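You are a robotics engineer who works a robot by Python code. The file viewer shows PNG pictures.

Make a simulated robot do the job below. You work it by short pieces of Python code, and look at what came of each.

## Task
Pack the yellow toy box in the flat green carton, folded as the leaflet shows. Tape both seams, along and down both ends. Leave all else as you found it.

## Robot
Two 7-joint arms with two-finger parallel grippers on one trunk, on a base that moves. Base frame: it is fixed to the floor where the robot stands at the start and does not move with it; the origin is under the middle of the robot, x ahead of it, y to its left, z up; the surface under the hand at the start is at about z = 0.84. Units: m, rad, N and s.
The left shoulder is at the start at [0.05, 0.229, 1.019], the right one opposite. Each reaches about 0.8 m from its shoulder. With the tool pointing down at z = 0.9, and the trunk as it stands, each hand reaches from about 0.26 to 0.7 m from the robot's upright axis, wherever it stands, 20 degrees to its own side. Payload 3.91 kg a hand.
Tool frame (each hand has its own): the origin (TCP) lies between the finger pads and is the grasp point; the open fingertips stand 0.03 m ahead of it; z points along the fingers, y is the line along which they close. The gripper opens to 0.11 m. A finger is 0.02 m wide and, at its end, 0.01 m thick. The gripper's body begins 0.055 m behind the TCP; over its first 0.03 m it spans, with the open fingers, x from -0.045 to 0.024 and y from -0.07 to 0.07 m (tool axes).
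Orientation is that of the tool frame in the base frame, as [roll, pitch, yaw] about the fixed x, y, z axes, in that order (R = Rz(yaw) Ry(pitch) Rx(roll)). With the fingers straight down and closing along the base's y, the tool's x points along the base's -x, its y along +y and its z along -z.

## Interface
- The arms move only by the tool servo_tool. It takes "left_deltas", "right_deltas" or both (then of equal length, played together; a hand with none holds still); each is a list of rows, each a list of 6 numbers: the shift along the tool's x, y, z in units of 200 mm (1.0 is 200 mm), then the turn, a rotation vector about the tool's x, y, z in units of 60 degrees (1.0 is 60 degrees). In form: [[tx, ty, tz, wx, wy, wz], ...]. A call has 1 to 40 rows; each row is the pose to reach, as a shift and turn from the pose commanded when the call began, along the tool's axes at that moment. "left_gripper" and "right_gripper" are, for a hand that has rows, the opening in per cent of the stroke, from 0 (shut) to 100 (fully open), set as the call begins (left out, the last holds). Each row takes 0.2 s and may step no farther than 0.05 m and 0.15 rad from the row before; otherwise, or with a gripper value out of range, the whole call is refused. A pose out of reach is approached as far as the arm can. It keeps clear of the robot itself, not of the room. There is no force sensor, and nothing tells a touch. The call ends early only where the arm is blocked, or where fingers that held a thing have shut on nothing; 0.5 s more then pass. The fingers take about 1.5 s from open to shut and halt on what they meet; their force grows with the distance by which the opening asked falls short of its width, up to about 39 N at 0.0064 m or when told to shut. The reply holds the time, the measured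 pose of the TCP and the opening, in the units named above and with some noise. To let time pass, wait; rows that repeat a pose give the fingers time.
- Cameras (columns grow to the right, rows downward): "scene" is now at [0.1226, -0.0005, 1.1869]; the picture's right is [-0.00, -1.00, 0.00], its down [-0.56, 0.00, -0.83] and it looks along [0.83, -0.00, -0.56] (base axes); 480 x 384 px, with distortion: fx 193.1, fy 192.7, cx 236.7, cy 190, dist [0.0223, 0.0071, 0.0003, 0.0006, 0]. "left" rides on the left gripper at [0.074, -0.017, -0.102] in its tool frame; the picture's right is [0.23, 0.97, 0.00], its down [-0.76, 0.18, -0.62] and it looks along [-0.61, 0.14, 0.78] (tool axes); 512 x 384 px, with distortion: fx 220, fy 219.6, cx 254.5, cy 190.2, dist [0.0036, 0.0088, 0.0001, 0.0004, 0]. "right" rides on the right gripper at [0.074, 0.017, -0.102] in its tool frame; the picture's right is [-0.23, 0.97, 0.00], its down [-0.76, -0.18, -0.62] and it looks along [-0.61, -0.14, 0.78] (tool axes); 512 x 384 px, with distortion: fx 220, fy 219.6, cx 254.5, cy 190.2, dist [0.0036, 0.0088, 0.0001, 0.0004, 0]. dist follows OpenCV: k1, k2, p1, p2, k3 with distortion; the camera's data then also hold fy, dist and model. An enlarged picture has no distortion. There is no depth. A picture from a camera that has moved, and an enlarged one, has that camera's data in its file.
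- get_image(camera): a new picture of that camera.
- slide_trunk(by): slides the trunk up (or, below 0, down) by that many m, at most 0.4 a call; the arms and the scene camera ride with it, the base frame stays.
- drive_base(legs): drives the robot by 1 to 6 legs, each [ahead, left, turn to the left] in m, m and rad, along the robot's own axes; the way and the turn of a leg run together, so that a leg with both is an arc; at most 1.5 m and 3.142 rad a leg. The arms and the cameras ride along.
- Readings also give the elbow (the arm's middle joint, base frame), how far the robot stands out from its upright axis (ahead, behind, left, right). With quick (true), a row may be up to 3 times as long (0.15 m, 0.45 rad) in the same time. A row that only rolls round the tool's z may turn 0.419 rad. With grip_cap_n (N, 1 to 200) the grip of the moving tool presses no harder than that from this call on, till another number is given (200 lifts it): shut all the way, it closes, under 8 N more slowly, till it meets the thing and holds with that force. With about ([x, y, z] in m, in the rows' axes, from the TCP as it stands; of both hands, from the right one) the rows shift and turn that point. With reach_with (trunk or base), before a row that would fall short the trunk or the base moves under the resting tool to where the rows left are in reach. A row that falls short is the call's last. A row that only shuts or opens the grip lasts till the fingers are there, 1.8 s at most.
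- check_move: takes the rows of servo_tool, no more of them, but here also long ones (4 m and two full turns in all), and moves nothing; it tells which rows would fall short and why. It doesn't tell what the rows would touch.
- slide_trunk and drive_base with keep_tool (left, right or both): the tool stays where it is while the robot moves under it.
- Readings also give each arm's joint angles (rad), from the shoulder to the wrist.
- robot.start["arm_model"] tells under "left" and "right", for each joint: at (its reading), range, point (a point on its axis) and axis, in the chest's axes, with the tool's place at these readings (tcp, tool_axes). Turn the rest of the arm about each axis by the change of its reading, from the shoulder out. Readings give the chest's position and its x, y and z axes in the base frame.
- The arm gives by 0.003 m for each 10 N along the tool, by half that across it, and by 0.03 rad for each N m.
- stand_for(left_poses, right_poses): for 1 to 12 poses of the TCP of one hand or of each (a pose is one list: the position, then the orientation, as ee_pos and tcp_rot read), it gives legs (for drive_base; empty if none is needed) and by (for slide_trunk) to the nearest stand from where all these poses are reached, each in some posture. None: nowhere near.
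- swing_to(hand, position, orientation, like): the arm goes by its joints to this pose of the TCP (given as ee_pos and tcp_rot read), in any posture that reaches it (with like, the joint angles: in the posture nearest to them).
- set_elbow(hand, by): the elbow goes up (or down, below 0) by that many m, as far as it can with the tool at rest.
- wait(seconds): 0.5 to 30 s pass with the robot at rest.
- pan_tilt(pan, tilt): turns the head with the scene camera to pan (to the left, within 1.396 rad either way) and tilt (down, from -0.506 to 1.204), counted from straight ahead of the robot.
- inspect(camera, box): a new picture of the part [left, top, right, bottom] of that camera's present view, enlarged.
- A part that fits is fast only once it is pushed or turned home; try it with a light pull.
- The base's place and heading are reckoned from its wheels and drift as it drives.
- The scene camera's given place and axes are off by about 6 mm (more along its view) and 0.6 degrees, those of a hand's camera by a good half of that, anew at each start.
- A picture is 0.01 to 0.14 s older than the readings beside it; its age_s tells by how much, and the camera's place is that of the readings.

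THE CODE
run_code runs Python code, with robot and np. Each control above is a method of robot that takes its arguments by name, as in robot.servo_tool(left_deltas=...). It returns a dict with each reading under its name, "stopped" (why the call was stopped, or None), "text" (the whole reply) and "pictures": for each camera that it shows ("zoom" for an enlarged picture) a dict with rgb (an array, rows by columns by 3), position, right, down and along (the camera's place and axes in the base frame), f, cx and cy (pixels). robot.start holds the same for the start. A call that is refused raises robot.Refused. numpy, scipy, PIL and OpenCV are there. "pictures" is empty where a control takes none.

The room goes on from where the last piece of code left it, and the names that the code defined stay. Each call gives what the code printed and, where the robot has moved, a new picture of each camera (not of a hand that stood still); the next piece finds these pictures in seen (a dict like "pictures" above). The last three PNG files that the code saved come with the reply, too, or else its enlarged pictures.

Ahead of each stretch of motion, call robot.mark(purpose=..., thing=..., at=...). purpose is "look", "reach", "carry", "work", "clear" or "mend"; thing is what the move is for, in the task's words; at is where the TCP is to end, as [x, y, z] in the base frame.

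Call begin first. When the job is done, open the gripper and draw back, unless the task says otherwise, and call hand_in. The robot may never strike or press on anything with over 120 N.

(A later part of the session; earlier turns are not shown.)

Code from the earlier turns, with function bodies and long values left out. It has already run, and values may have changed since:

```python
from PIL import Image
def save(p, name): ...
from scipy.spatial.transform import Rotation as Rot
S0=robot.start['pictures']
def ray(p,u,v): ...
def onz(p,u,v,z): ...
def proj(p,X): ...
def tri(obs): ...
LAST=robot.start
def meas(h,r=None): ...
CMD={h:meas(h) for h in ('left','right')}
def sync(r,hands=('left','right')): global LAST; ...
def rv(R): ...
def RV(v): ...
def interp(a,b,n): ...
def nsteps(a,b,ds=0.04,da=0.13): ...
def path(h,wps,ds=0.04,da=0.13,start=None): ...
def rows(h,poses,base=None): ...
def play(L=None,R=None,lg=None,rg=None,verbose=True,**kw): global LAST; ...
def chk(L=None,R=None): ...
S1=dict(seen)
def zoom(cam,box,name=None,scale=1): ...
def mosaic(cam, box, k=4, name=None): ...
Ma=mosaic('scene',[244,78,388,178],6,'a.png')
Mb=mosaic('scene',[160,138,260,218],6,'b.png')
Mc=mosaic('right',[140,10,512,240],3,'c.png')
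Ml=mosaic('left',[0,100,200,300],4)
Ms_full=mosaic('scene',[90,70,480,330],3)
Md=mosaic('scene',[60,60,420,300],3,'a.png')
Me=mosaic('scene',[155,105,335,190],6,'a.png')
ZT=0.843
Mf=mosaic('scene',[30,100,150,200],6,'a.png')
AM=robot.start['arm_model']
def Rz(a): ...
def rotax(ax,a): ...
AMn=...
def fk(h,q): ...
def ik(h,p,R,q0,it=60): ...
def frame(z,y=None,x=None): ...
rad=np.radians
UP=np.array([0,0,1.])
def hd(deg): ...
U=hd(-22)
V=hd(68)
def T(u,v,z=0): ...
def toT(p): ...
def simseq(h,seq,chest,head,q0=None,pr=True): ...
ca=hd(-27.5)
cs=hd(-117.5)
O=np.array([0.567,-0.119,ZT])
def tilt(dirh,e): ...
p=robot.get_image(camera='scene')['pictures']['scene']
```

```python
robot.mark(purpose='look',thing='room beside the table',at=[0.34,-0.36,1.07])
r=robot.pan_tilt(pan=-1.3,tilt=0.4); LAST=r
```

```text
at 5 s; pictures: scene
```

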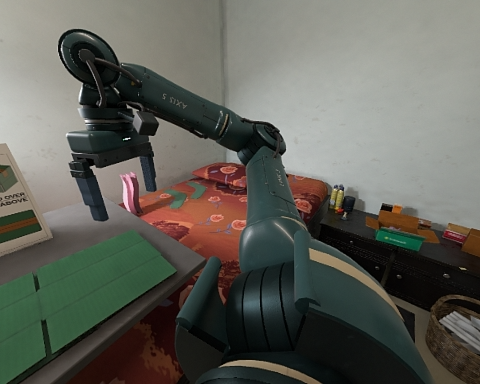

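```python
Mg=mosaic('scene',[45,20,185,230],5,'a.png'); Mg_pose=meas('right')
x,y,th=LAST['robot x, y, heading']
goal=T(0.05,-0.06)[:2]; dth=rad(-23.5)-th
d=Rz(-th)[:2,:2]@(goal-np.array([x,y]))
# arc -> leg
A=np.array([[np.sin(dth),-(1-np.cos(dth))],[1-np.cos(dth),np.sin(dth)]])/dth
leg=list(map(float,np.linalg.solve(A,d)))+[float(dth)]; print(leg)
robot.mark(purpose='reach',thing='flat green carton',at=[0.39,-0.46,0.88])
robot.pan_tilt(pan=0.0,tilt=0.68)
r=robot.drive_base(legs=[leg]); print(r['text']); sync(r)
r=robot.slide_trunk(by=0.22,keep_tool='both'); print(r['text']); sync(r)
Mh=mosaic('scene',[20,60,400,290],3,'b.png')
```

```text
[0.03946405699184681, -0.06591925724792469, -0.41715237421866747]
time: 8.7
left_ee_pos: [0.4998, -0.0012, 1.0696]
left_tcp_rot: [-3.14, -0.001, 2.727]
left_opening: 0.11
left_joint angles: [2.089, 0.906, -1.47, 1.717, 1.995, -2.011, 0.925]
left_elbow: [0.4206, 0.2568, 1.1233]
right_ee_pos: [0.1915, -0.5363, 1.0716]
right_tcp_rot: [3.142, -0.001, 2.724]
right_opening: 0.1098
right_joint angles: [2.618, 1.21, -1.991, 1.857, -1.058, 2.011, -2.456]
right_elbow: [-0.0708, -0.5907, 1.1229]
trunk travel left (down, up): [-0.239, 0.264]
robot x, y, heading: [0.029, -0.0664, -0.414]
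stands out: [0.452, 0.295, 0.526, 0.58]
chest position: [0.0257, -0.0731, 1.0195]
chest axes: [[0.9147, -0.4042, -0.0001], [0.4042, 0.9147, 0.0001], [0.0001, -0.0001, 1.0]]
head pan, tilt: [-0.002, 0.681]
time: 12.5
left_ee_pos: [0.4992, -0.0005, 1.0669]
left_tcp_rot: [-3.14, -0.003, 2.725]
left_opening: 0.11
left_joint angles: [1.721, 1.07, -1.679, 2.03, 1.648, -1.56, 0.955]
left_elbow: [0.4224, 0.2889, 1.2627]
right_ee_pos: [0.1914, -0.5365, 1.0714]
right_tcp_rot: [3.142, -0.001, 2.724]
right_opening: 0.1098
right_joint angles: [2.325, 1.454, -2.276, 2.185, -1.48, 1.56, -2.442]
right_elbow: [-0.101, -0.6032, 1.2631]
trunk travel left (down, up): [-0.459, 0.044]
robot x, y, heading: [0.029, -0.0666, -0.415]
stands out: [0.452, 0.295, 0.555, 0.6]
chest position: [0.0258, -0.0706, 1.2359]
chest axes: [[0.9145, -0.4046, 0.0], [0.4046, 0.9145, 0.0], [0.0, 0.0001, 1.0]]
head pan, tilt: [-0.002, 0.681]
at 12 s; pictures: scene, right, left, a.png, b.png
```

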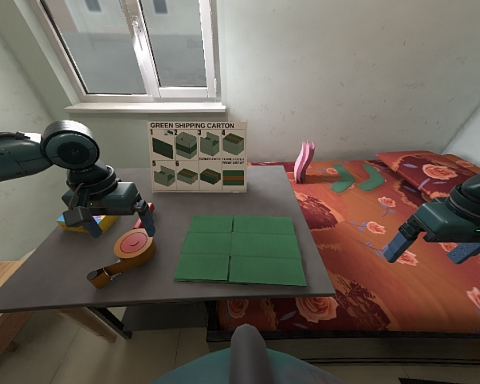

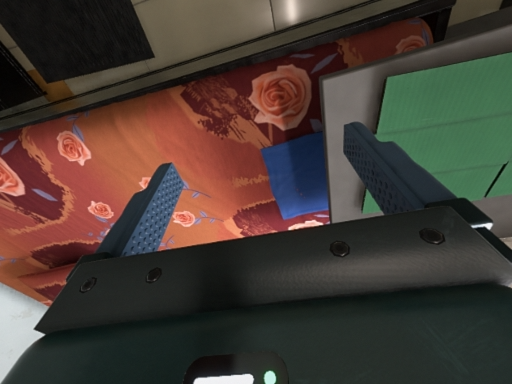

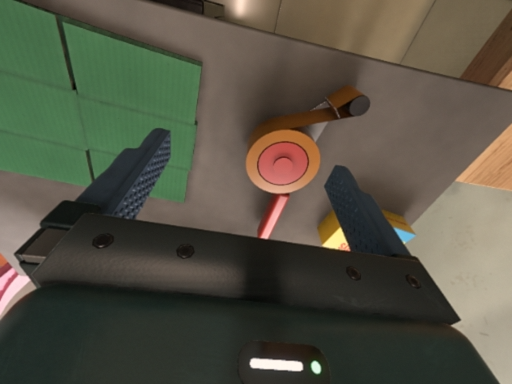

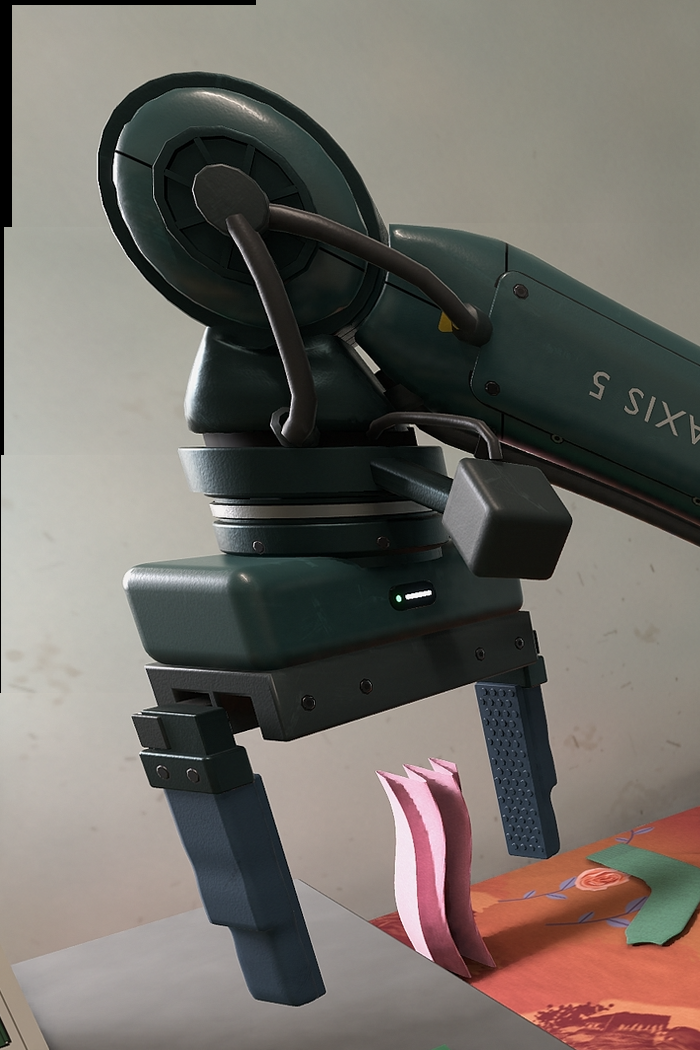

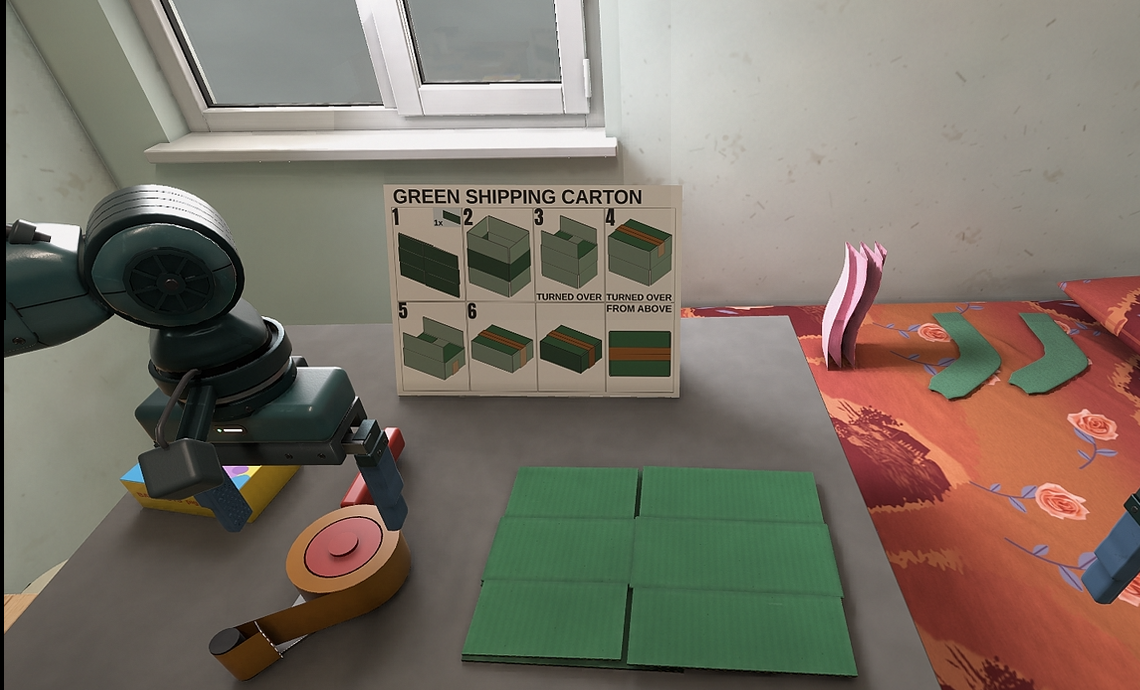

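```python
def shot(cam,box,k,name=None):
    q=mosaic(cam,box,k,name); q['cam']=cam; q['L']=meas('left'); q['R']=meas('right'); q['lo']=LAST['left_opening']; q['ro']=LAST['right_opening']; return q
A1=shot('left',[0,0,420,260],3,'a.png')
A2=shot('right',[120,20,512,260],3,'b.png')
A3=shot('scene',[50,170,430,310],4,'c.png')
```

```text
at 12 s; pictures: a.png, b.png, c.png
```

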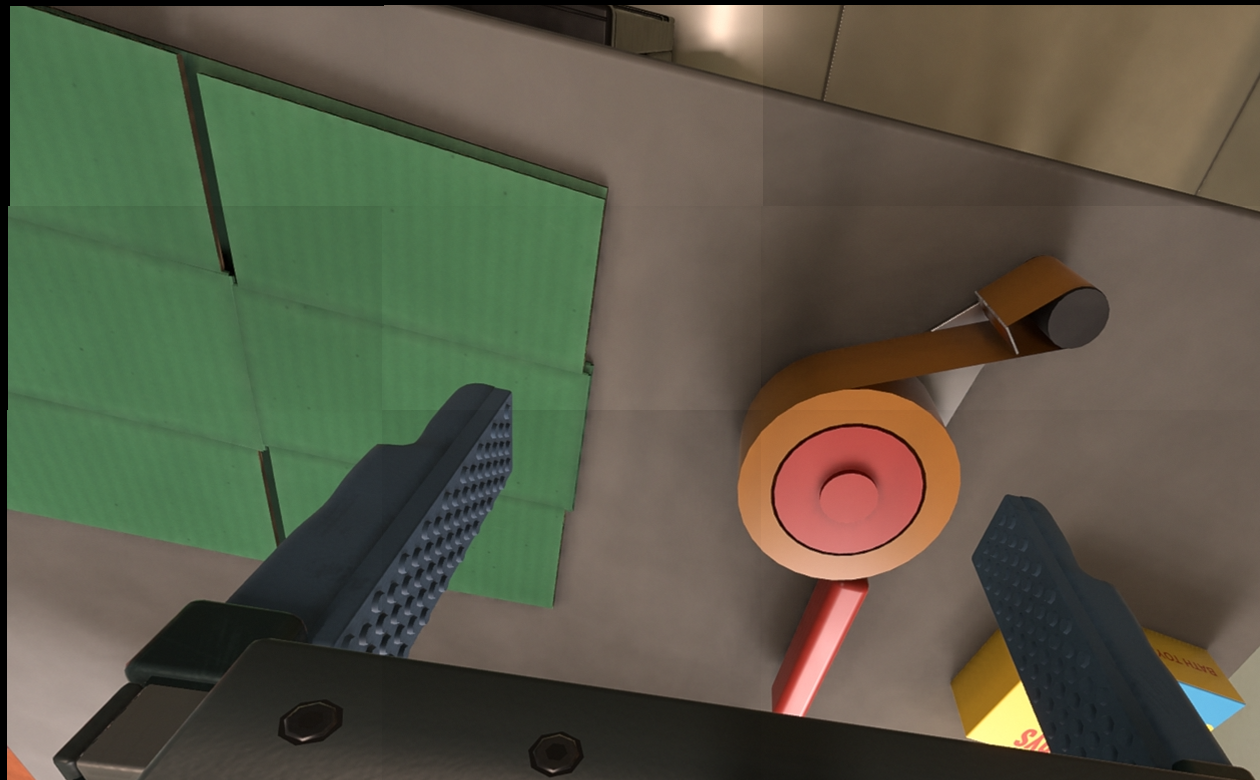

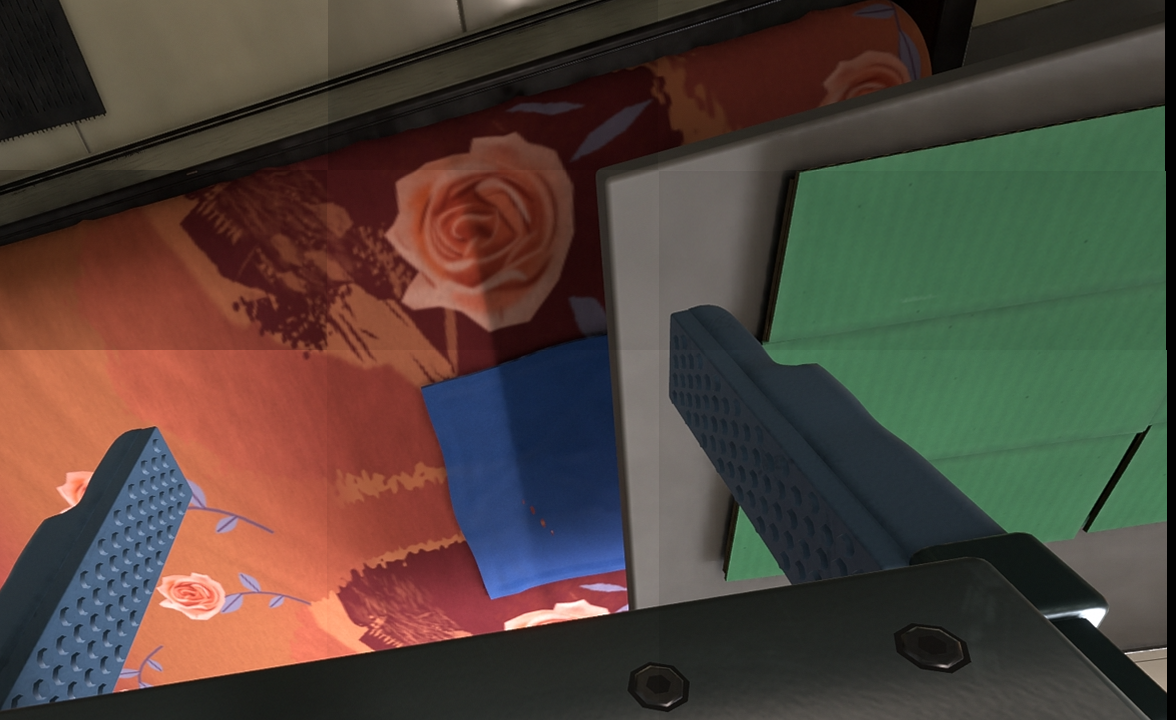

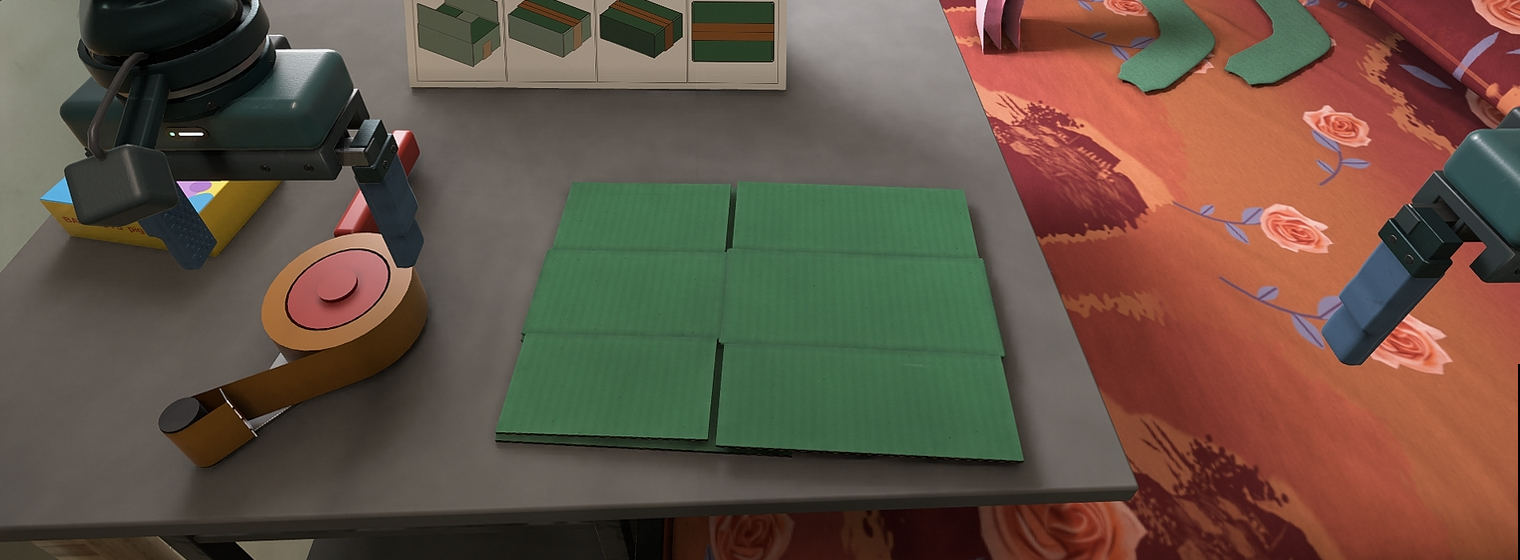

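```python
from scipy.optimize import least_squares
for q,c in [(Ma,'scene'),(Mb,'scene'),(Md,'scene'),(Me,'scene'),(Mf,'scene'),(Mg,'scene'),(Ms_full,'scene'),(Mc,'right'),(Ml,'left')]: q['cam']=c; q['old']=True
R0p=dict(S0['right']); R0p['cam']='right'; R0p['old']=True
L0p=dict(S0['left']); L0p['cam']='left'; L0p['old']=True
Mh['cam']='scene'
OBS={
'NL':[(Me,52,432),(Mc,970,330),(A1,606,199),(A3,496,432),(Ms_full,518,472)],
'NLlow':[(Me,52,448),(Mc,969,322),(A1,608,188),(A3,496,440)],
'NR':[(Me,1005,376),(Mc,231,114),(A2,799,172),(A3,1023,460),(Ms_full,1144,679)],
'FR':[(Me,834,59),(Mc,176,572),(A2,725,581),(A3,965,189),(Ms_full,1020,421)],
'FL':[(Me,131,102),(A1,553,607),(A3,572,182),(Ms_full,595,331)],
'sNL':[(Me,448,401),(Mc,707,259),(A1,197,72),(A3,708,438)],
'sNR':[(Me,465,406),(Mc,699,248),(A1,176,54),(A3,716,444)],
'sFR':[(Me,436,76),(Mc,493,627),(A2,1082,531),(A3,737,183)],
'sFRin':[(Me,442,160),(Mc,540,537),(A1,258,451),(A2,1137,433),(A3,733,249)],
'sNRin':[(Me,454,279),(A1,221,270),(A3,724,343)],
'Rcn':[(Me,945,253),(Mc,199,305),(A3,1004,355)],
'Rcf':[(Me,882,140),(Mc,182,466),(A3,983,258)],
'Lcn':[(Me,74,302),(A1,590,375),(A3,523,333)],
'Lcf':[(Me,102,192),(A1,572,511),(A3,548,249)],
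'tc':[(Md,881,338),(Mc,38,27),(A2,603,178),(A3,1137,488)],
'hub':[(Mb,411,254),(Ml,322,355),(Mf,444,244),(A1,849,497),(A3,336,285)],
'roller':[(Mb,174,337),(Mf,141,441),(A1,1078,318),(A3,179,414)],
'blade':[(Mb,240,345),(Mf,255,427),(A1,1009,326),(A3,225,403)],
'bladeback':[(Mb,232,325),(Mf,224,402),(A1,1018,353),(A3,221,388)],
'bladebot':[(Mb,250,431),(Mf,327,515),(A1,976,291),(A3,256,437)],
'toyTL':[(Mb,45,90),(A1,1245,706),(A3,40,198)],
'toyBR':[(Mb,332,158),(Mf,317,172),(A1,951,683)],
'toyBN':[(Mb,229,221),(Mf,194,286),(A3,220,256)],
'toyBL':[(Mb,60,160),(A1,1206,649),(A3,70,236)],
'lfBL':[(Ma,17,459),(A3,412,88)],'lfBR':[(Ma,671,574),(A3,786,90)],
'lfTL':[(Ma,107,21),(Mh,383,185)],'lfTR':[(Ma,820,49),(Mh,683,185)],
}
def tp(pose,v): return pose[0]+pose[1]@np.array(v,float)
KN=[(A1,511,431,tp(A1['L'],[0,-0.055,0.03])),(A1,989,527,tp(A1['L'],[0,0.055,0.03])),(A2,670,357,tp(A2['R'],[0,0.055,0.03])),(A2,175,459,tp(A2['R'],[0,-0.055,0.03])),
    (A3,408,263,tp(A3['L'],[0,-0.06,0.03])),(A3,205,259,tp(A3['L'],[0,0.055,0.03])),(A3,1339,353,tp(A3['R'],[0,0.06,0.03])),(Mg,288,999,tp(Mg_pose,[0,0.06,0.03])),(Mg,527,857,tp(Mg_pose,[0,-0.055,0.03]))]
for p,u,v,X in KN: print(p['cam'],(u,v),proj(p,X)[0])
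def corr(p,c,od=None):
    Rm=np.stack([p['right'],p['down'],p['along']],1); pos=np.array(p['position'])+Rm@c[:3]; Rm=Rm@RV(c[3:])
    if od is not None and p.get('old'):
        pos=Rz(od[2])@pos+[od[0],od[1],0]; Rm=Rz(od[2])@Rm
    q=dict(p); q.update(position=pos,right=Rm[:,0],down=Rm[:,1],along=Rm[:,2]); return q
names=list(OBS); X0=np.array([tri(OBS[n])[0] for n in names]); cams=['scene','left','right']
def res(x):
    C={c:x[6*i:6*i+6] for i,c in enumerate(cams)}; od=x[18:21]; X=x[21:].reshape(-1,3); out=[]; cache={}
    def g(p):
        if id(p) not in cache: cache[id(p)]=corr(p,C[p['cam']],od)
        return cache[id(p)]
    for n,Xi in zip(names,X):
        for p,u,v in OBS[n]: out+=list((proj(g(p),Xi)[0]-[u,v])/p['f']/0.002)
    for p,u,v,Xi in KN: out+=list((proj(g(p),Xi)[0]-[u,v])/p['f']/0.005)
    out+=list(x[:6]/[.005,.005,.008,.01,.01,.01])+list(x[6:12]/[.003,.003,.004,.006,.006,.006])+list(x[12:18]/[.003,.003,.004,.006,.006,.006])+list(od/[.01,.01,.02])
    return np.array(out)
sol=least_squares(res,np.r_[np.zeros(21),X0.ravel()],loss='soft_l1',x_scale=0.005)
print('rms',np.sqrt(np.mean(sol.fun**2))); print(sol.x[:18].reshape(3,6),sol.x[18:21])
CAL={c:sol.x[6*i:6*i+6] for i,c in enumerate(cams)}; OD=sol.x[18:21]
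PT=dict(zip(names,sol.x[21:].reshape(-1,3)))
for n in names: print(n,PT[n],toT(PT[n]))
```

```text
left (511, 431) [513.5692 415.7045]
left (989, 527) [986.3663 512.8592]
right (670, 357) [651.6375 359.449 ]
right (175, 459) [181.8909 455.1789]
scene (408, 263) [404.4637 254.3502]
scene (205, 259) [205.6719 254.7984]
scene (1339, 353) [1327.4318  349.2796]
scene (288, 999) [281.0953 994.3   ]
scene (527, 857) [518.721  858.3653]
rms 0.6703666281969265
[[-0.0058 -0.0001  0.0039 -0.0048  0.0032  0.0044]
 [-0.0007 -0.0036  0.0012 -0.0021  0.0033  0.0018]
 [-0.0008 -0.0003  0.0056  0.0039 -0.0011  0.0047]] [-0.0001 -0.0008 -0.0005]
NL [ 0.4628 -0.0622  0.8425] [ 0.4524  0.1157 -0.0005]
NLlow [ 0.4597 -0.0609  0.8387] [ 0.449   0.1158 -0.0043]
NR [ 0.2882 -0.3929  0.8507] [ 0.4144 -0.2563  0.0077]
FR [ 0.5117 -0.5095  0.8514] [ 0.6653 -0.2807  0.0084]
FL [ 0.6821 -0.1748  0.8423] [ 0.6979  0.0935 -0.0007]
sNL [ 0.3923 -0.1989  0.8503] [ 0.4382 -0.0375  0.0073]
sNR [ 0.3861 -0.2029  0.8503] [ 0.434  -0.0435  0.0073]
sFR [ 0.6049 -0.3161  0.854 ] [ 0.6793 -0.0665  0.011 ]
sFRin [ 0.5404 -0.2818  0.8499] [ 0.6066 -0.0588  0.0069]
sNRin [ 0.4569 -0.2393  0.8496] [ 0.5133 -0.0508  0.0066]
Rcn [ 0.3578 -0.4334  0.8501] [ 0.4941 -0.2678  0.0071]
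Rcf [ 0.4401 -0.4755  0.8502] [ 0.5862 -0.276   0.0072]
Lcn [ 0.5361 -0.0959  0.8435] [0.533  0.1119 0.0005]
Lcf [ 0.6128 -0.1348  0.8421] [ 0.6187  0.1046 -0.0009]
tc [ 0.2437 -0.4605  0.8347] [ 0.3985 -0.3357 -0.0083]
hub [0.5984 0.023  0.8957] [0.5462 0.2455 0.0527]
roller [0.5326 0.1239 0.8938] [0.4474 0.3144 0.0508]
blade [0.5332 0.0977 0.8871] [0.4578 0.2904 0.0441]
bladeback [0.5437 0.1009 0.8918] [0.4663 0.2972 0.0488]
bladebot [0.5314 0.0963 0.842 ] [ 0.4566  0.2884 -0.001 ]
toyTL [0.8147 0.2613 0.8851] [0.6574 0.5475 0.0421]
toyBR [0.8148 0.0831 0.835 ] [ 0.7244  0.3823 -0.008 ]
toyBN [0.731  0.1377 0.8369] [ 0.6262  0.4015 -0.0061]
toyBL [0.8092 0.2596 0.8383] [ 0.653   0.5439 -0.0047]
lfBL [ 0.904  -0.0469  0.8371] [ 0.8557  0.2952 -0.0059]
lfBR [ 0.7221 -0.426   0.8421] [ 0.8291 -0.1245 -0.0009]
lfTL [ 1.0341 -0.1083  1.1027] [0.9994 0.287  0.2597]
lfTR [ 0.8582 -0.4901  1.1035] [ 0.9793 -0.133   0.2605]
at 12 s; pictures: none, as the robot has not moved
```

```python
ZT=0.836
def cp(p): return corr(p,CAL[p['cam']])
def at(pt,R,tool=(0,0,0.03)): return (np.array(pt,float)-R@np.array(tool,float),R)
Ol=(PT['Lcn']+PT['Lcf'])/2; Or=(PT['Rcn']+PT['Rcf'])/2
cs=(Or-Ol)*[1,1,0]; SL=np.linalg.norm(cs); cs/=SL; ca=np.cross(UP,cs); O=np.array([Ol[0],Ol[1],ZT]); print(SL,cs,ca)
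def K(s,z,a=0): return np.array([O[0],O[1],ZT])+cs*s+ca*a+UP*z
def toK(p): d=p-np.array([O[0],O[1],ZT]); return np.array([d@cs,d[2],d@ca])
def RL(e): return frame(tilt(cs,e),x=-ca)
def RR(e): return frame(tilt(-cs,e),x=-ca)
def resample(P,n,start):
    Q=[start]+list(P); out=[]
    for t in np.arange(1,n+1)/n*len(P):
        i=min(int(t),len(P)-1); f=t-i; a,b=Q[i],Q[i+1]
        out.append((a[0]+(b[0]-a[0])*f,a[1]@RV(rv(a[1].T@b[1])*f)))
    return out
def both(wl,wr,ds=0.04,da=0.13):
    a,b=CMD['left'],CMD['right']; L=[];R=[]
    for l,r_ in zip(wl,wr):
        d=l[2] if len(l)>2 else ds
        l=(np.array(l[0]),a[1] if l[1] is None else l[1]); r_=(np.array(r_[0]),b[1] if r_[1] is None else r_[1])
        n=max(nsteps(a,l,d,da),nsteps(b,r_,d,da)); L+=interp(a,l,n); R+=interp(b,r_,n); a,b=l,r_
    return L,R
G=0.026
L,R=both([at(K(-0.02,0.11),RL(80)),at(K(-0.022,0.035),RL(74))],[at(K(SL+0.035,0.11,-0.04),RR(80),(0,-G/2,0.03)),at(K(SL+0.012,0.035),RR(68),(0,-G/2,0.03))])
print(chk(L,R))
robot.mark(purpose='reach',thing='flat green carton',at=list(map(float,R[-1][0])))
r=play(L,R,lg=0,rg=G/0.11*100)
B1=shot('left',[0,0,512,260],2.5,'a.png')
B2=shot('right',[0,0,512,260],2.5,'b.png')
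B3=shot('scene',[110,190,370,310],5,'c.png')
```

```text
0.3818074744434947 [-0.4597 -0.8881  0.    ] [ 0.8881 -0.4597  0.    ]
every row is in reach
left t 14.6 pos [ 0.5882 -0.087   0.9015] err mm [-0.2  1.5  1.7] rot err [-0.    -0.002 -0.004] open 0.0002
right t 14.6 pos [ 0.3931 -0.4635  0.9032] err mm [-0.7  0.9 -0.5] rot err [ 0.001 -0.003  0.002] open 0.0264
at 15 s; pictures: scene, right, left, a.png, b.png, c.png
```

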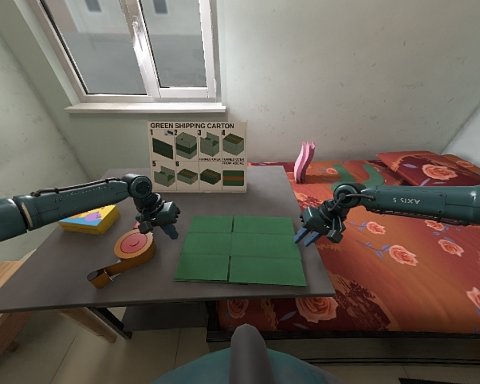

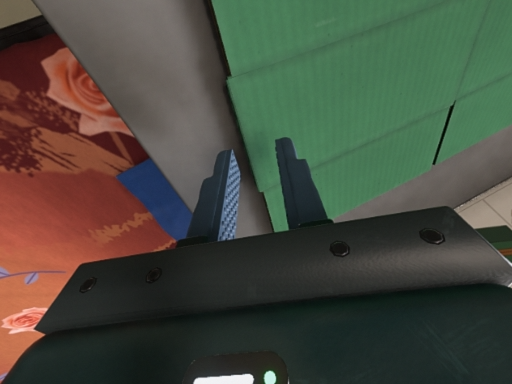

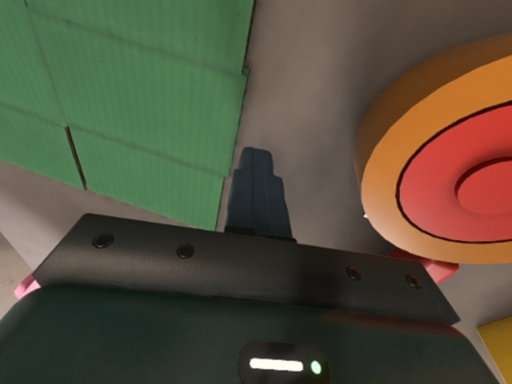

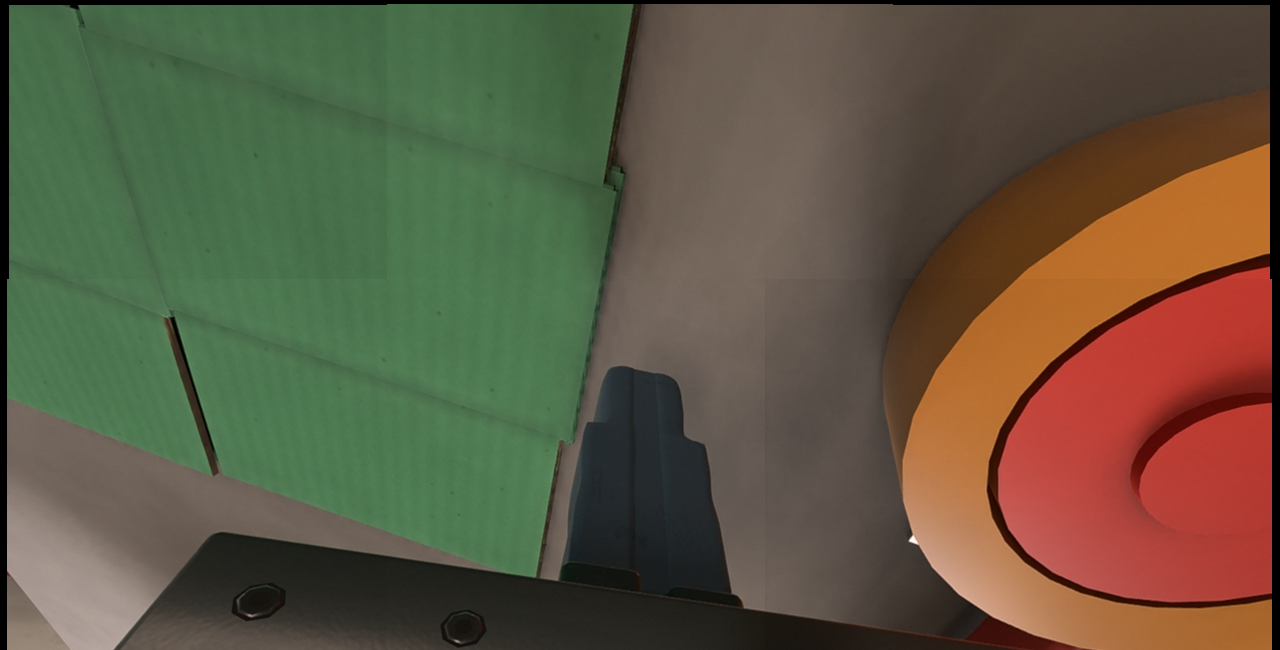

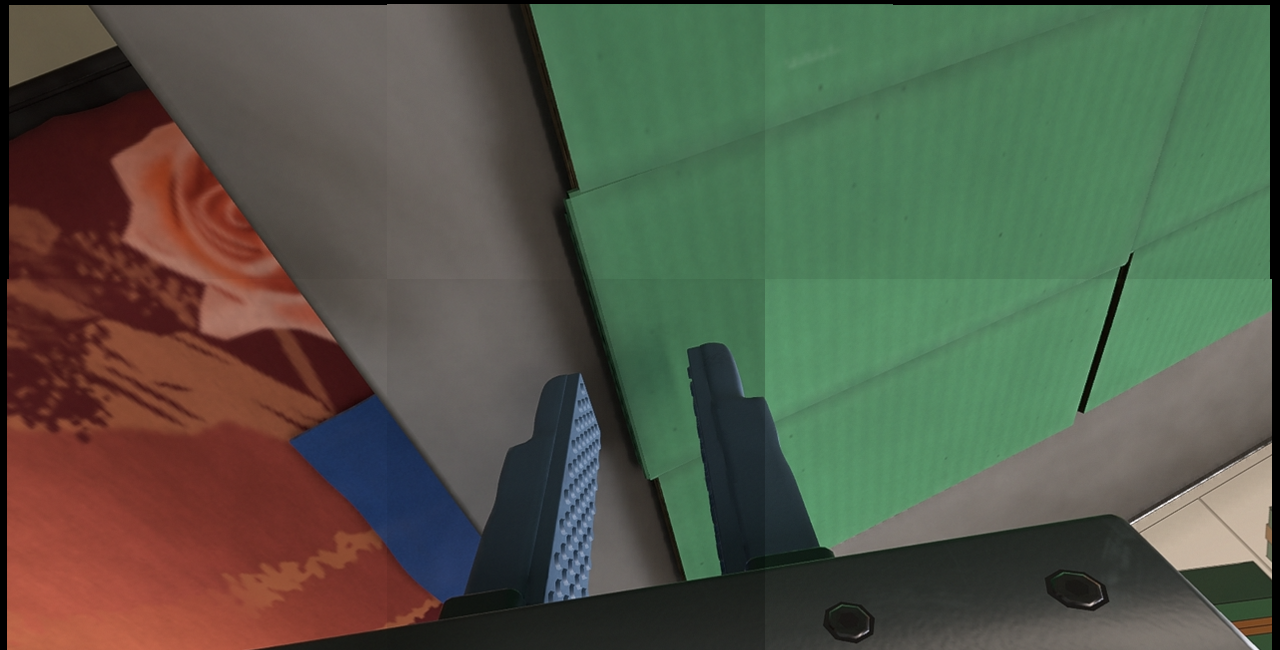

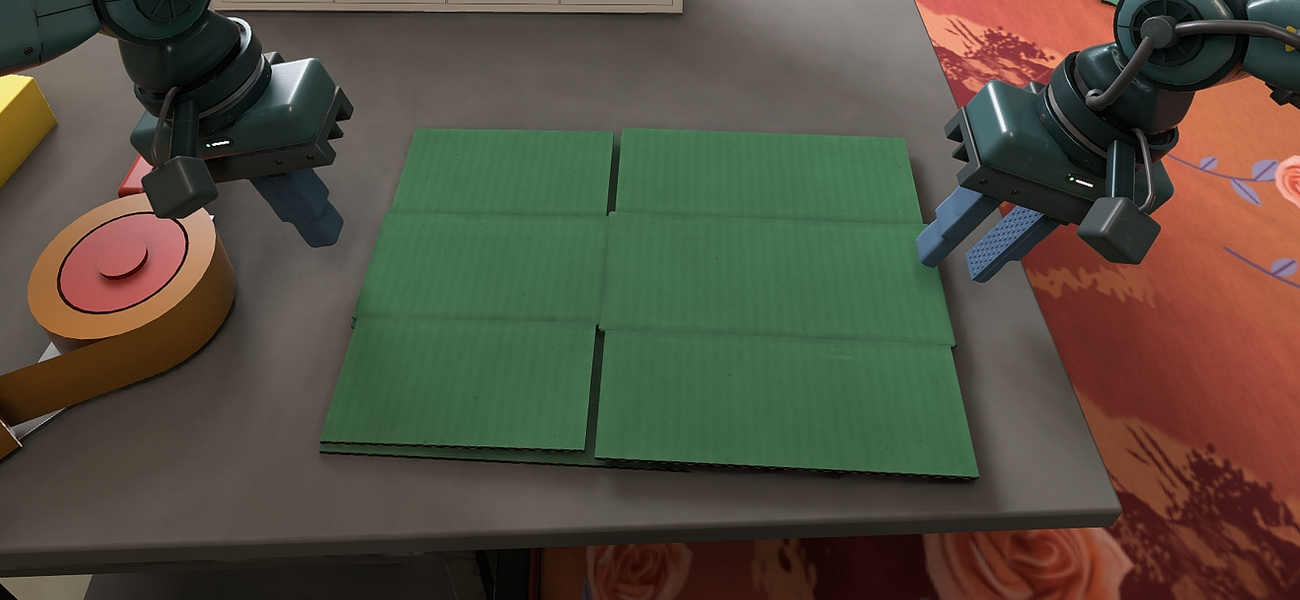

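```python
OBS['Lcn']+=[(B1,614,189),(B3,352,317)]; OBS['Lcf']+=[(B1,570,444),(B3,385,212)]
OBS['sFRin']+=[(B1,163,317),(B2,1121,266),(B3,616,211)]; OBS['sFR']+=[(B1,213,475),(B2,1078,412),(B3,622,128)]
OBS['Rcn']+=[(B2,569,198),(B3,956,345)]; OBS['Rcf']+=[(B2,649,479)]
OBS['sFLin']=[(B1,174,311),(B2,1134,252),(A1,268,448),(A2,1150,426),(B3,607,216),(Mc,550,535)]
OBS['sFL']=[(B3,613,131),(B2,1085,413),(Mc,502,622),(Me,423,80)]
OBS['hub']+=[(B3,122,256)]
KN+=[(B1,633,369,tp(B1['L'],[0.01,0,0.03])),(B2,590,403,tp(B2['R'],[0,-0.0132,0.03])),(B2,688,349,tp(B2['R'],[0.01,0.0132,0.03])),(B3,323,246,tp(B3['L'],[0.01,0,0.03])),(B3,968,267,tp(B3['R'],[0,-0.0132,0.03])),(B3,936,268,tp(B3['R'],[0.01,0.0132,0.03]))]
def bundle():
    global names,CAL,OD,PT,sol
    names=list(OBS); X0=np.array([PT[n] if n in PT else tri(OBS[n])[0] for n in names])
    sol=least_squares(res,np.r_[sol.x[:21],X0.ravel()],loss='soft_l1',x_scale=0.005,max_nfev=25)
    print('rms',np.sqrt(np.mean(sol.fun**2))); print(sol.x[:18].reshape(3,6),sol.x[18:21])
    CAL={c:sol.x[6*i:6*i+6] for i,c in enumerate(cams)}; OD=sol.x[18:21]
    PT=dict(zip(names,sol.x[21:].reshape(-1,3)))
bundle()
for n in names: print(n,PT[n],toK(PT[n]))
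for p,u,v,X in KN: print(p['cam'],(u,v),proj(cp(p),X)[0])
print('left only', tri([(cp(A1),590,375),(cp(B1),614,189)]),tri([(cp(A1),258,451),(cp(B1),163,317)]))
print('right only', tri([(cp(Mc),199,305),(cp(B2),569,198)]),tri([(cp(A2),1137,433),(cp(B2),1121,266),(cp(Mc),540,537)]))
```

```text
rms 0.8649821274996713
[[-0.0051 -0.0005  0.0025 -0.0023  0.0011  0.0042]
 [ 0.0011 -0.0045 -0.0013 -0.0087  0.0002 -0.    ]
 [-0.0021 -0.0014  0.004  -0.0037  0.0034  0.0044]] [ 0.0002 -0.0003 -0.0011]
NL [ 0.4627 -0.0616  0.8448] [ 0.0036  0.0088 -0.124 ]
NLlow [ 0.4597 -0.0603  0.8411] [ 0.0039  0.0051 -0.1273]
NR [ 0.2889 -0.3927  0.8518] [ 0.3776  0.0158 -0.1261]
FR [ 0.5125 -0.5088  0.8539] [0.3778 0.0179 0.1259]
FL [ 0.682  -0.1741  0.8458] [0.0028 0.0098 0.1225]
sNL [ 0.3922 -0.1986  0.8523] [ 0.1577  0.0163 -0.1236]
sNR [ 0.3862 -0.2026  0.8523] [ 0.1641  0.0163 -0.1271]
sFR [ 0.6083 -0.3151  0.8551] [0.1618 0.0191 0.1218]
sFRin [ 0.5401 -0.2812  0.8536] [0.1631 0.0176 0.0457]
sNRin [ 0.4567 -0.2387  0.8525] [ 0.1636  0.0165 -0.0479]
Rcn [ 0.3583 -0.4323  0.8533] [ 0.3809  0.0173 -0.0463]
Rcf [ 0.4404 -0.4746  0.8529] [0.3806 0.0169 0.046 ]
Lcn [ 0.5354 -0.0958  0.8475] [ 0.0006  0.0115 -0.0437]
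Lcf [ 0.6116 -0.1342  0.8467] [-0.0003  0.0107  0.0417]
tc [ 0.2446 -0.4606  0.8357] [ 0.4582 -0.0003 -0.1343]
hub [0.5978 0.0235 0.899 ] [-0.1341  0.063  -0.0431]
roller [0.5318 0.1241 0.8966] [-0.193   0.0606 -0.148 ]
blade [0.5325 0.0981 0.89  ] [-0.1702  0.054  -0.1354]
bladeback [0.5428 0.1013 0.8947] [-0.1778  0.0587 -0.1277]
bladebot [0.5311 0.0967 0.8447] [-0.1684  0.0087 -0.136 ]
toyTL [0.8147 0.2622 0.8876] [-0.4457  0.0516  0.0398]
toyBR [0.815  0.0838 0.8382] [-0.2874  0.0022  0.1221]
toyBN [0.7305 0.1383 0.8401] [-0.2971  0.0041  0.022 ]
toyBL [0.8097 0.2605 0.8406] [-0.4419  0.0046  0.0361]
lfBL [ 0.9049 -0.0458  0.8397] [-0.2137  0.0037  0.2615]
lfBR [ 0.7242 -0.4261  0.8436] [0.2071 0.0076 0.2758]
lfTL [ 1.0344 -0.1072  1.1059] [-0.2187  0.2699  0.4048]
lfTR [ 0.8598 -0.4902  1.1059] [0.2017 0.2699 0.4257]
sFLin [ 0.5393 -0.2746  0.8533] [0.1576 0.0173 0.042 ]
sFL [ 0.6099 -0.3104  0.8542] [0.1569 0.0182 0.1211]
left (511, 431) [510.3173 431.806 ]
left (989, 527) [980.1124 526.211 ]
right (670, 357) [665.8057 358.247 ]
right (175, 459) [182.387  458.2385]
scene (408, 263) [411.3069 255.7107]
scene (205, 259) [211.2654 257.0533]
scene (1339, 353) [1340.4352  347.126 ]
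scene (288, 999) [290.793  997.4813]
scene (527, 857) [526.7601 859.0385]
left (633, 369) [646.1499 365.4654]
right (590, 403) [594.1698 400.4451]
right (688, 349) [684.3325 345.6005]
scene (323, 246) [323.6644 248.6856]
scene (968, 267) [966.0503 267.1519]
scene (936, 268) [933.5048 269.408 ]
left only (array([ 0.5353, -0.095 ,  0.8484]), [0.0006626478128303041, 0.0006626478128302302]) (array([ 0.5401, -0.28  ,  0.8546]), [0.00010353324133070713, 0.00010353324133077118])
right only (array([ 0.3585, -0.4322,  0.8525]), [0.00012934203386899039, 0.00012934203386893328]) (array([ 0.5403, -0.2808,  0.8533]), [0.0005489007930559267, 0.00028977212436665976, 0.000813277100313377])
at 15 s; pictures: none, as the robot has not moved
```

```python
ZT=0.838; Wd=0.158; Ld=0.2195; G=0.04
def Lpose(s0,th,e):
    # leading corner of the shut fingers against the left fold / left panel
    zc=0.0005+0.019*np.cos(rad(e))
    pl=s0+0.002+(-0.0045+(zc-0.0045)*np.cos(rad(th)))/max(np.sin(rad(th)),1e-3)   # corner on panel face
    pe=s0+max(0,zc-0.008)*np.tan(rad(e))*0.5
    s=pe if th<35 else min(pe,max(pl,s0-0.01))
    return at(K(s,zc),RL(e),(0,-0.01,0.03))
def Rpose(s0,th,e,dep,sq=0.0):
    H=np.array([s0+0.002+Ld+Wd*np.cos(rad(th)),0.0045+Wd*np.sin(rad(th))])
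    c=H+0.0045*np.array([np.sin(rad(th)),-np.cos(rad(th))])+0.0015*np.array([np.cos(rad(th)),np.sin(rad(th))])
    a=max(e,th); P=c-dep*np.array([np.cos(rad(a)),np.sin(rad(a))])
    return at(K(P[0]-sq,P[1]),RR(e),(0,-G/2,0.03))
wl=[at(K(-0.005,0.0045),RL(78),(0,-0.01,0.03))+(0.015,),Lpose(0.003,2,78)+(0.005,)]
wr=[at(K(0.389,0.004),RR(70),(0,-G/2,0.03)),Rpose(0.003,2.2,69,0.002,0.001)]
L,R=both(wl,wr)
robot.mark(purpose='reach',thing='flat green carton',at=list(map(float,R[-1][0])))
r=play(L,R,rg=G/0.11*100)
sch=[(0.005,4,78,68,0.003),(0.008,7,77,66,0.005),(0.012,11,76,64,0.007),(0.017,15,75,62,0.009),(0.022,20,73,60,0.01),(0.028,26,71,59,0.01)]
L=[Lpose(s,th,el) for s,th,el,er,d in sch]; R=[Rpose(s,th,er,d,0.001) for s,th,el,er,d in sch]
robot.mark(purpose='work',thing='flat green carton',at=list(map(float,R[-1][0])))
r=play(L,R)
B3=shot('scene',[130,180,350,310],5,'c.png')
```

```text
left t 16.1 pos [ 0.5819 -0.1043  0.8705] err mm [ 1.4 -0.5  0.8] rot err [-0.004 -0.005 -0.005] open 0.0002
right t 16.1 pos [ 0.4024 -0.4483  0.8785] err mm [ 0.  -0.4  1.1] rot err [-0.01   0.004  0.003] open 0.0406
left t 17.9 pos [ 0.5747 -0.1222  0.8714] err mm [4.3 1.  1.6] rot err [ 0.005 -0.005  0.002] open 0.0002
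right t 17.9 pos [ 0.3966 -0.4607  0.9374] err mm [ 0.  -1.7  1.6] rot err [ 0.    -0.001 -0.003] open 0.0408
at 18 s; pictures: scene, right, left, c.png
```

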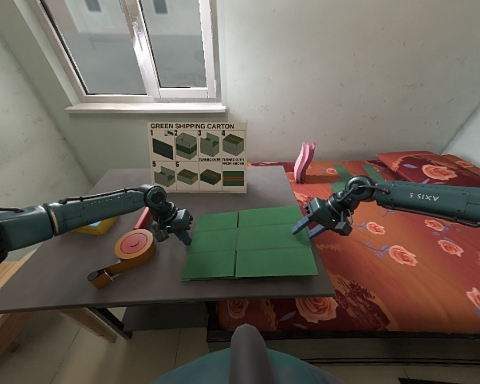

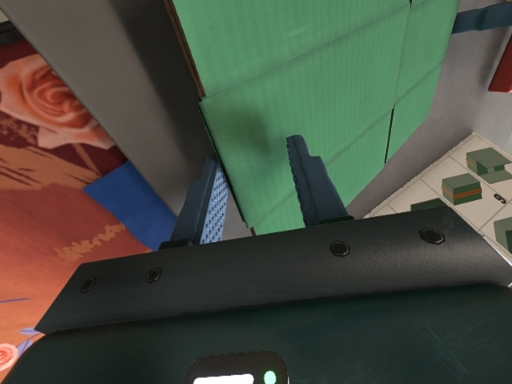

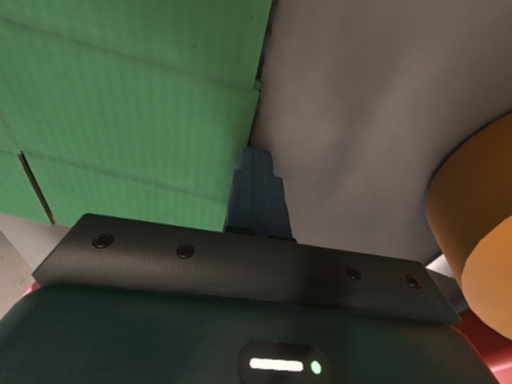

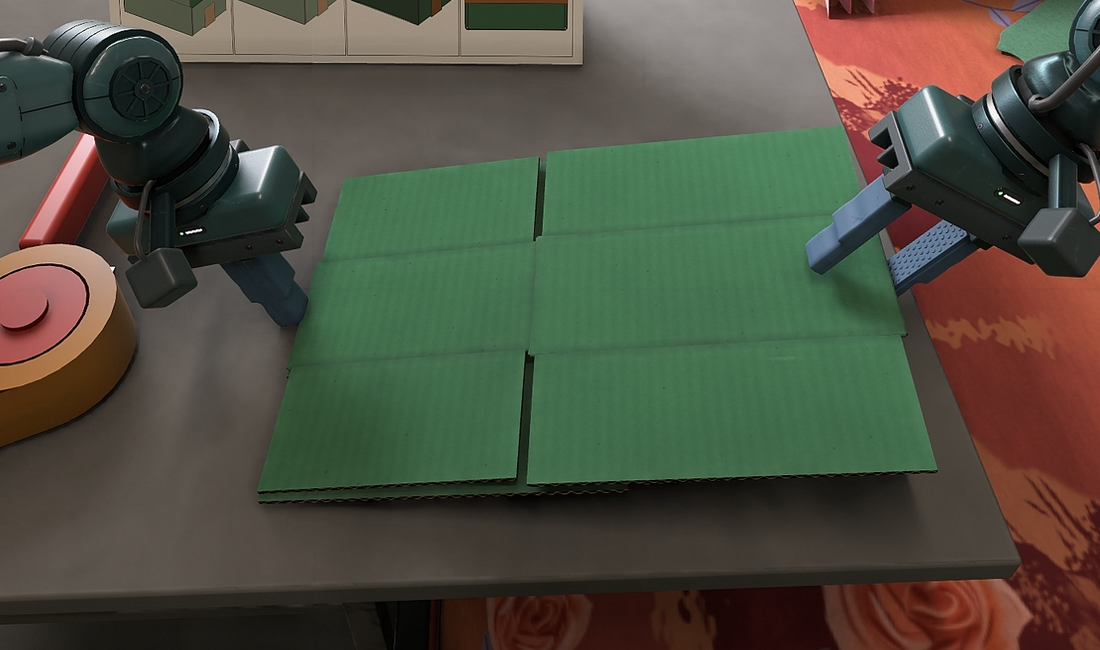

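```python
r=robot.get_image(camera='scene'); LAST=r
ml,mr=meas('left'),meas('right')
print('left lead',toK(tp(ml,[0,-0.01,0.03])),'cmd',toK(tp(CMD['left'],[0,-0.01,0.03])))
print('right P',toK(tp(mr,[0,-G/2,0.03])),'cmd',toK(tp(CMD['right'],[0,-G/2,0.03])),'upper',toK(tp(mr,[0,G/2,0.03])))
B1=shot('left',[130,40,330,200],4,'a.png')
B2=shot('right',[150,0,512,250],3,'b.png')
sl=dict(seen['left'],cam='left'); sr=dict(seen['right'],cam='right')
def tr(*obs):
    X,e=tri([(cp(p),u,v) for p,u,v in obs]); return X,np.round(max(e)*1000,1)
for n,o in [('Rcn',[(B3,905,334),(sr,200,102)]),('Lcn',[(B3,288,367),(sl,259,91)]),('sFRin',[(B3,542,236),(sr,389,110),(sl,18,152)])]:
    X,e=tr(*o); print(n,toK(X),e)
zoom('scene',[178,250,258,314],'c.png',2);
```

```text
Traceback (most recent call last):
  File "code17", line 3, in <module>
    ml,mr=meas('left'),meas('right')
          ~~~~^^^^^^^^
  File "code3", line 6, in meas
    return np.array(r[h+'_ee_pos'],float), Rot.from_euler('xyz',r[h+'_tcp_rot']).as_matrix()
                    ~^^^^^^^^^^^^^
KeyError: 'left_ee_pos'
at 18 s; pictures: none, as the robot has not moved
```

```python
print(r.keys())
ml,mr=B3['L'],B3['R']
LAST={'left_ee_pos':ml[0],'left_tcp_rot':Rot.from_matrix(ml[1]).as_euler('xyz'),'right_ee_pos':mr[0],'right_tcp_rot':Rot.from_matrix(mr[1]).as_euler('xyz'),'left_opening':0,'right_opening':0.0408}
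print('left lead',toK(tp(ml,[0,-0.01,0.03])),'cmd',toK(tp(CMD['left'],[0,-0.01,0.03])))
print('right P',toK(tp(mr,[0,-G/2,0.03])),'cmd',toK(tp(CMD['right'],[0,-G/2,0.03])),'upper',toK(tp(mr,[0,G/2,0.03])))
B1=shot('left',[130,40,330,200],4,'a.png')
B2=shot('right',[150,0,512,250],3,'b.png')
def pic(c): return dict(robot.get_image(camera=c)['pictures'][c],cam=c)
sl=pic('left'); sr=pic('right')
def tr(*obs):
    X,e=tri([(cp(p),u,v) for p,u,v in obs]); return X,np.round(max(e)*1000,1)
for n,o in [('Rcn',[(B3,905,334),(sr,200,102)]),('Lcn',[(B3,288,367),(sl,259,91)]),('sFRin',[(B3,542,236),(sr,389,110),(sl,18,152)])]:
    X,e=tr(*o); print(n,toK(X),e)
zoom('scene',[178,250,258,314],'c.png',2);
```

```text
dict_keys(['stopped', 'text', 'taken', 'pictures'])
left lead [0.025  0.0082 0.0034] cmd [ 0.028   0.0067 -0.    ]
right P [0.3901 0.0634 0.0008] cmd [0.3887 0.0618 0.    ] upper [0.3559 0.084  0.0009]
Rcn [ 0.397   0.0803 -0.0457] 0.8
Lcn [ 0.0226  0.0105 -0.0432] 1.1
sFRin [0.1832 0.0422 0.0466] 1.5
at 18 s; pictures: a.png, b.png, c.png
```

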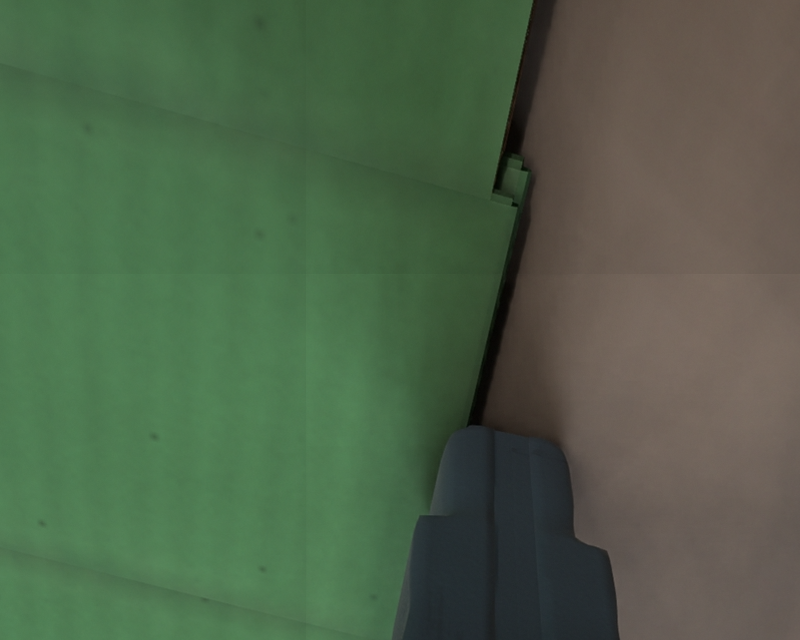

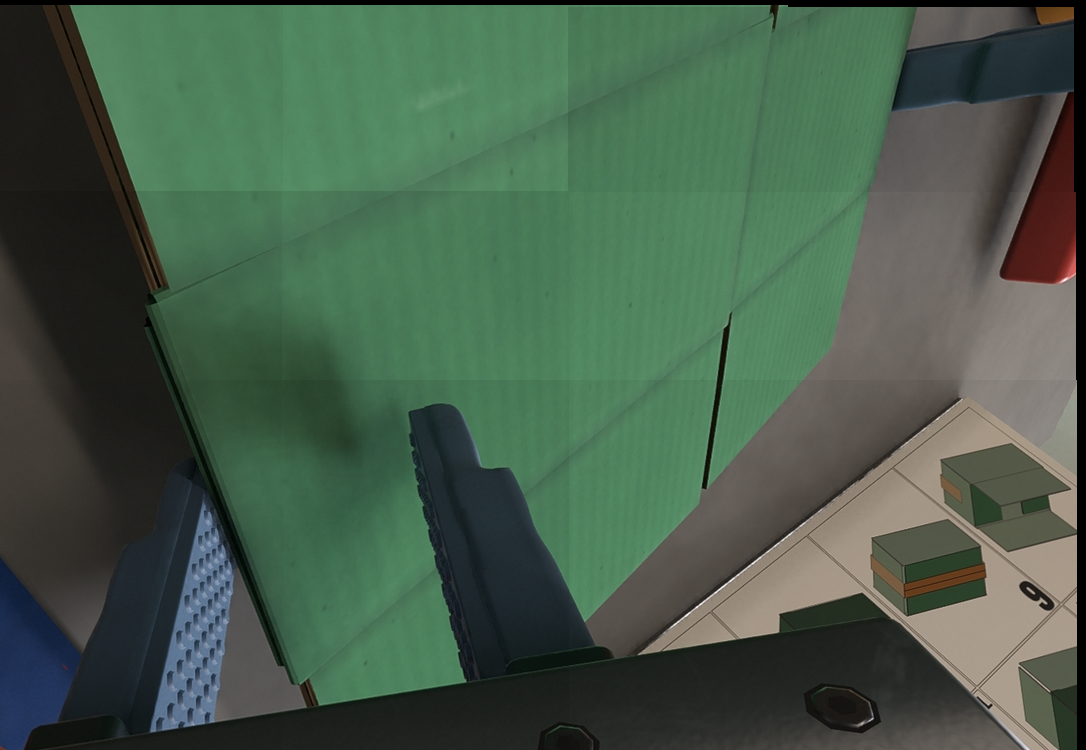

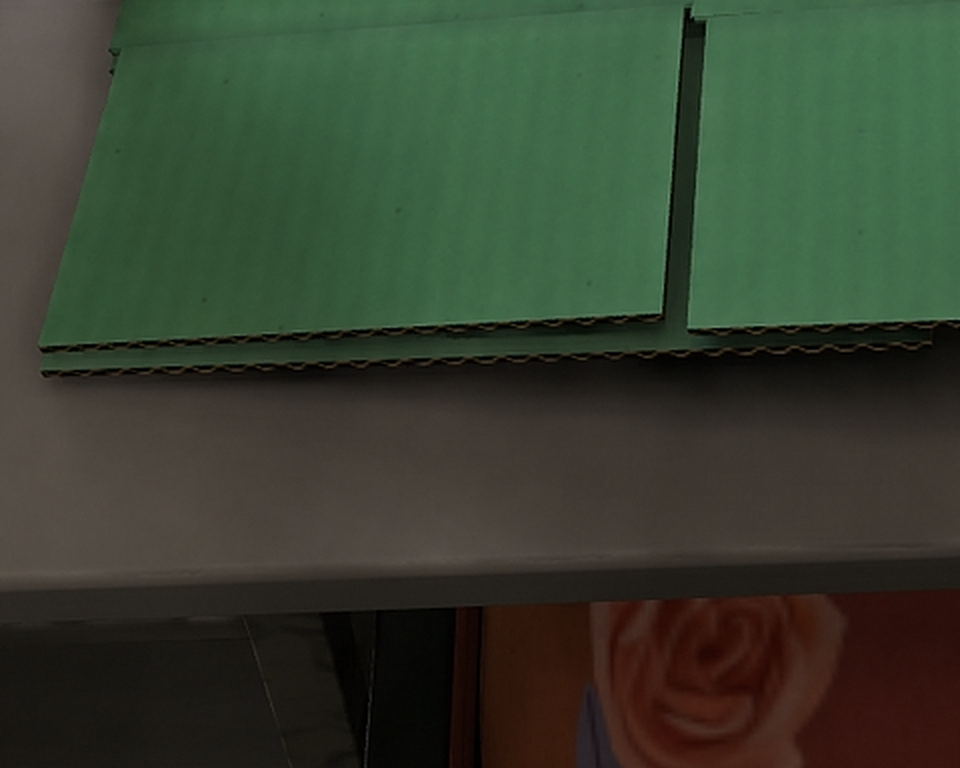

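```python
def mv(h,d,R=None): return (CMD[h][0]+np.array(d,float),CMD[h][1] if R is None else R)
w=mv('right',cs*0.0055+UP*0.001)
robot.mark(purpose='mend',thing='flat green carton',at=list(map(float,w[0])))
r=play(R=path('right',[w],0.003))
print('left lead',toK(tp(meas('left'),[0,-0.01,0.03])),'right P',toK(tp(meas('right'),[0,-G/2,0.03])))
B2=shot('right',[150,0,512,250],3,'b.png')
B3=shot('scene',[170,200,330,300],6,'c.png')
```

```text
right t 18.7 pos [ 0.3936 -0.4638  0.9379] err mm [-0.4  0.1  1.1] rot err [ 0.002 -0.002 -0.003] open 0.0401
left lead [0.0281 0.0087 0.0008] right P [ 0.3942  0.0639 -0.0004]
at 19 s; pictures: scene, right, b.png, c.png
```

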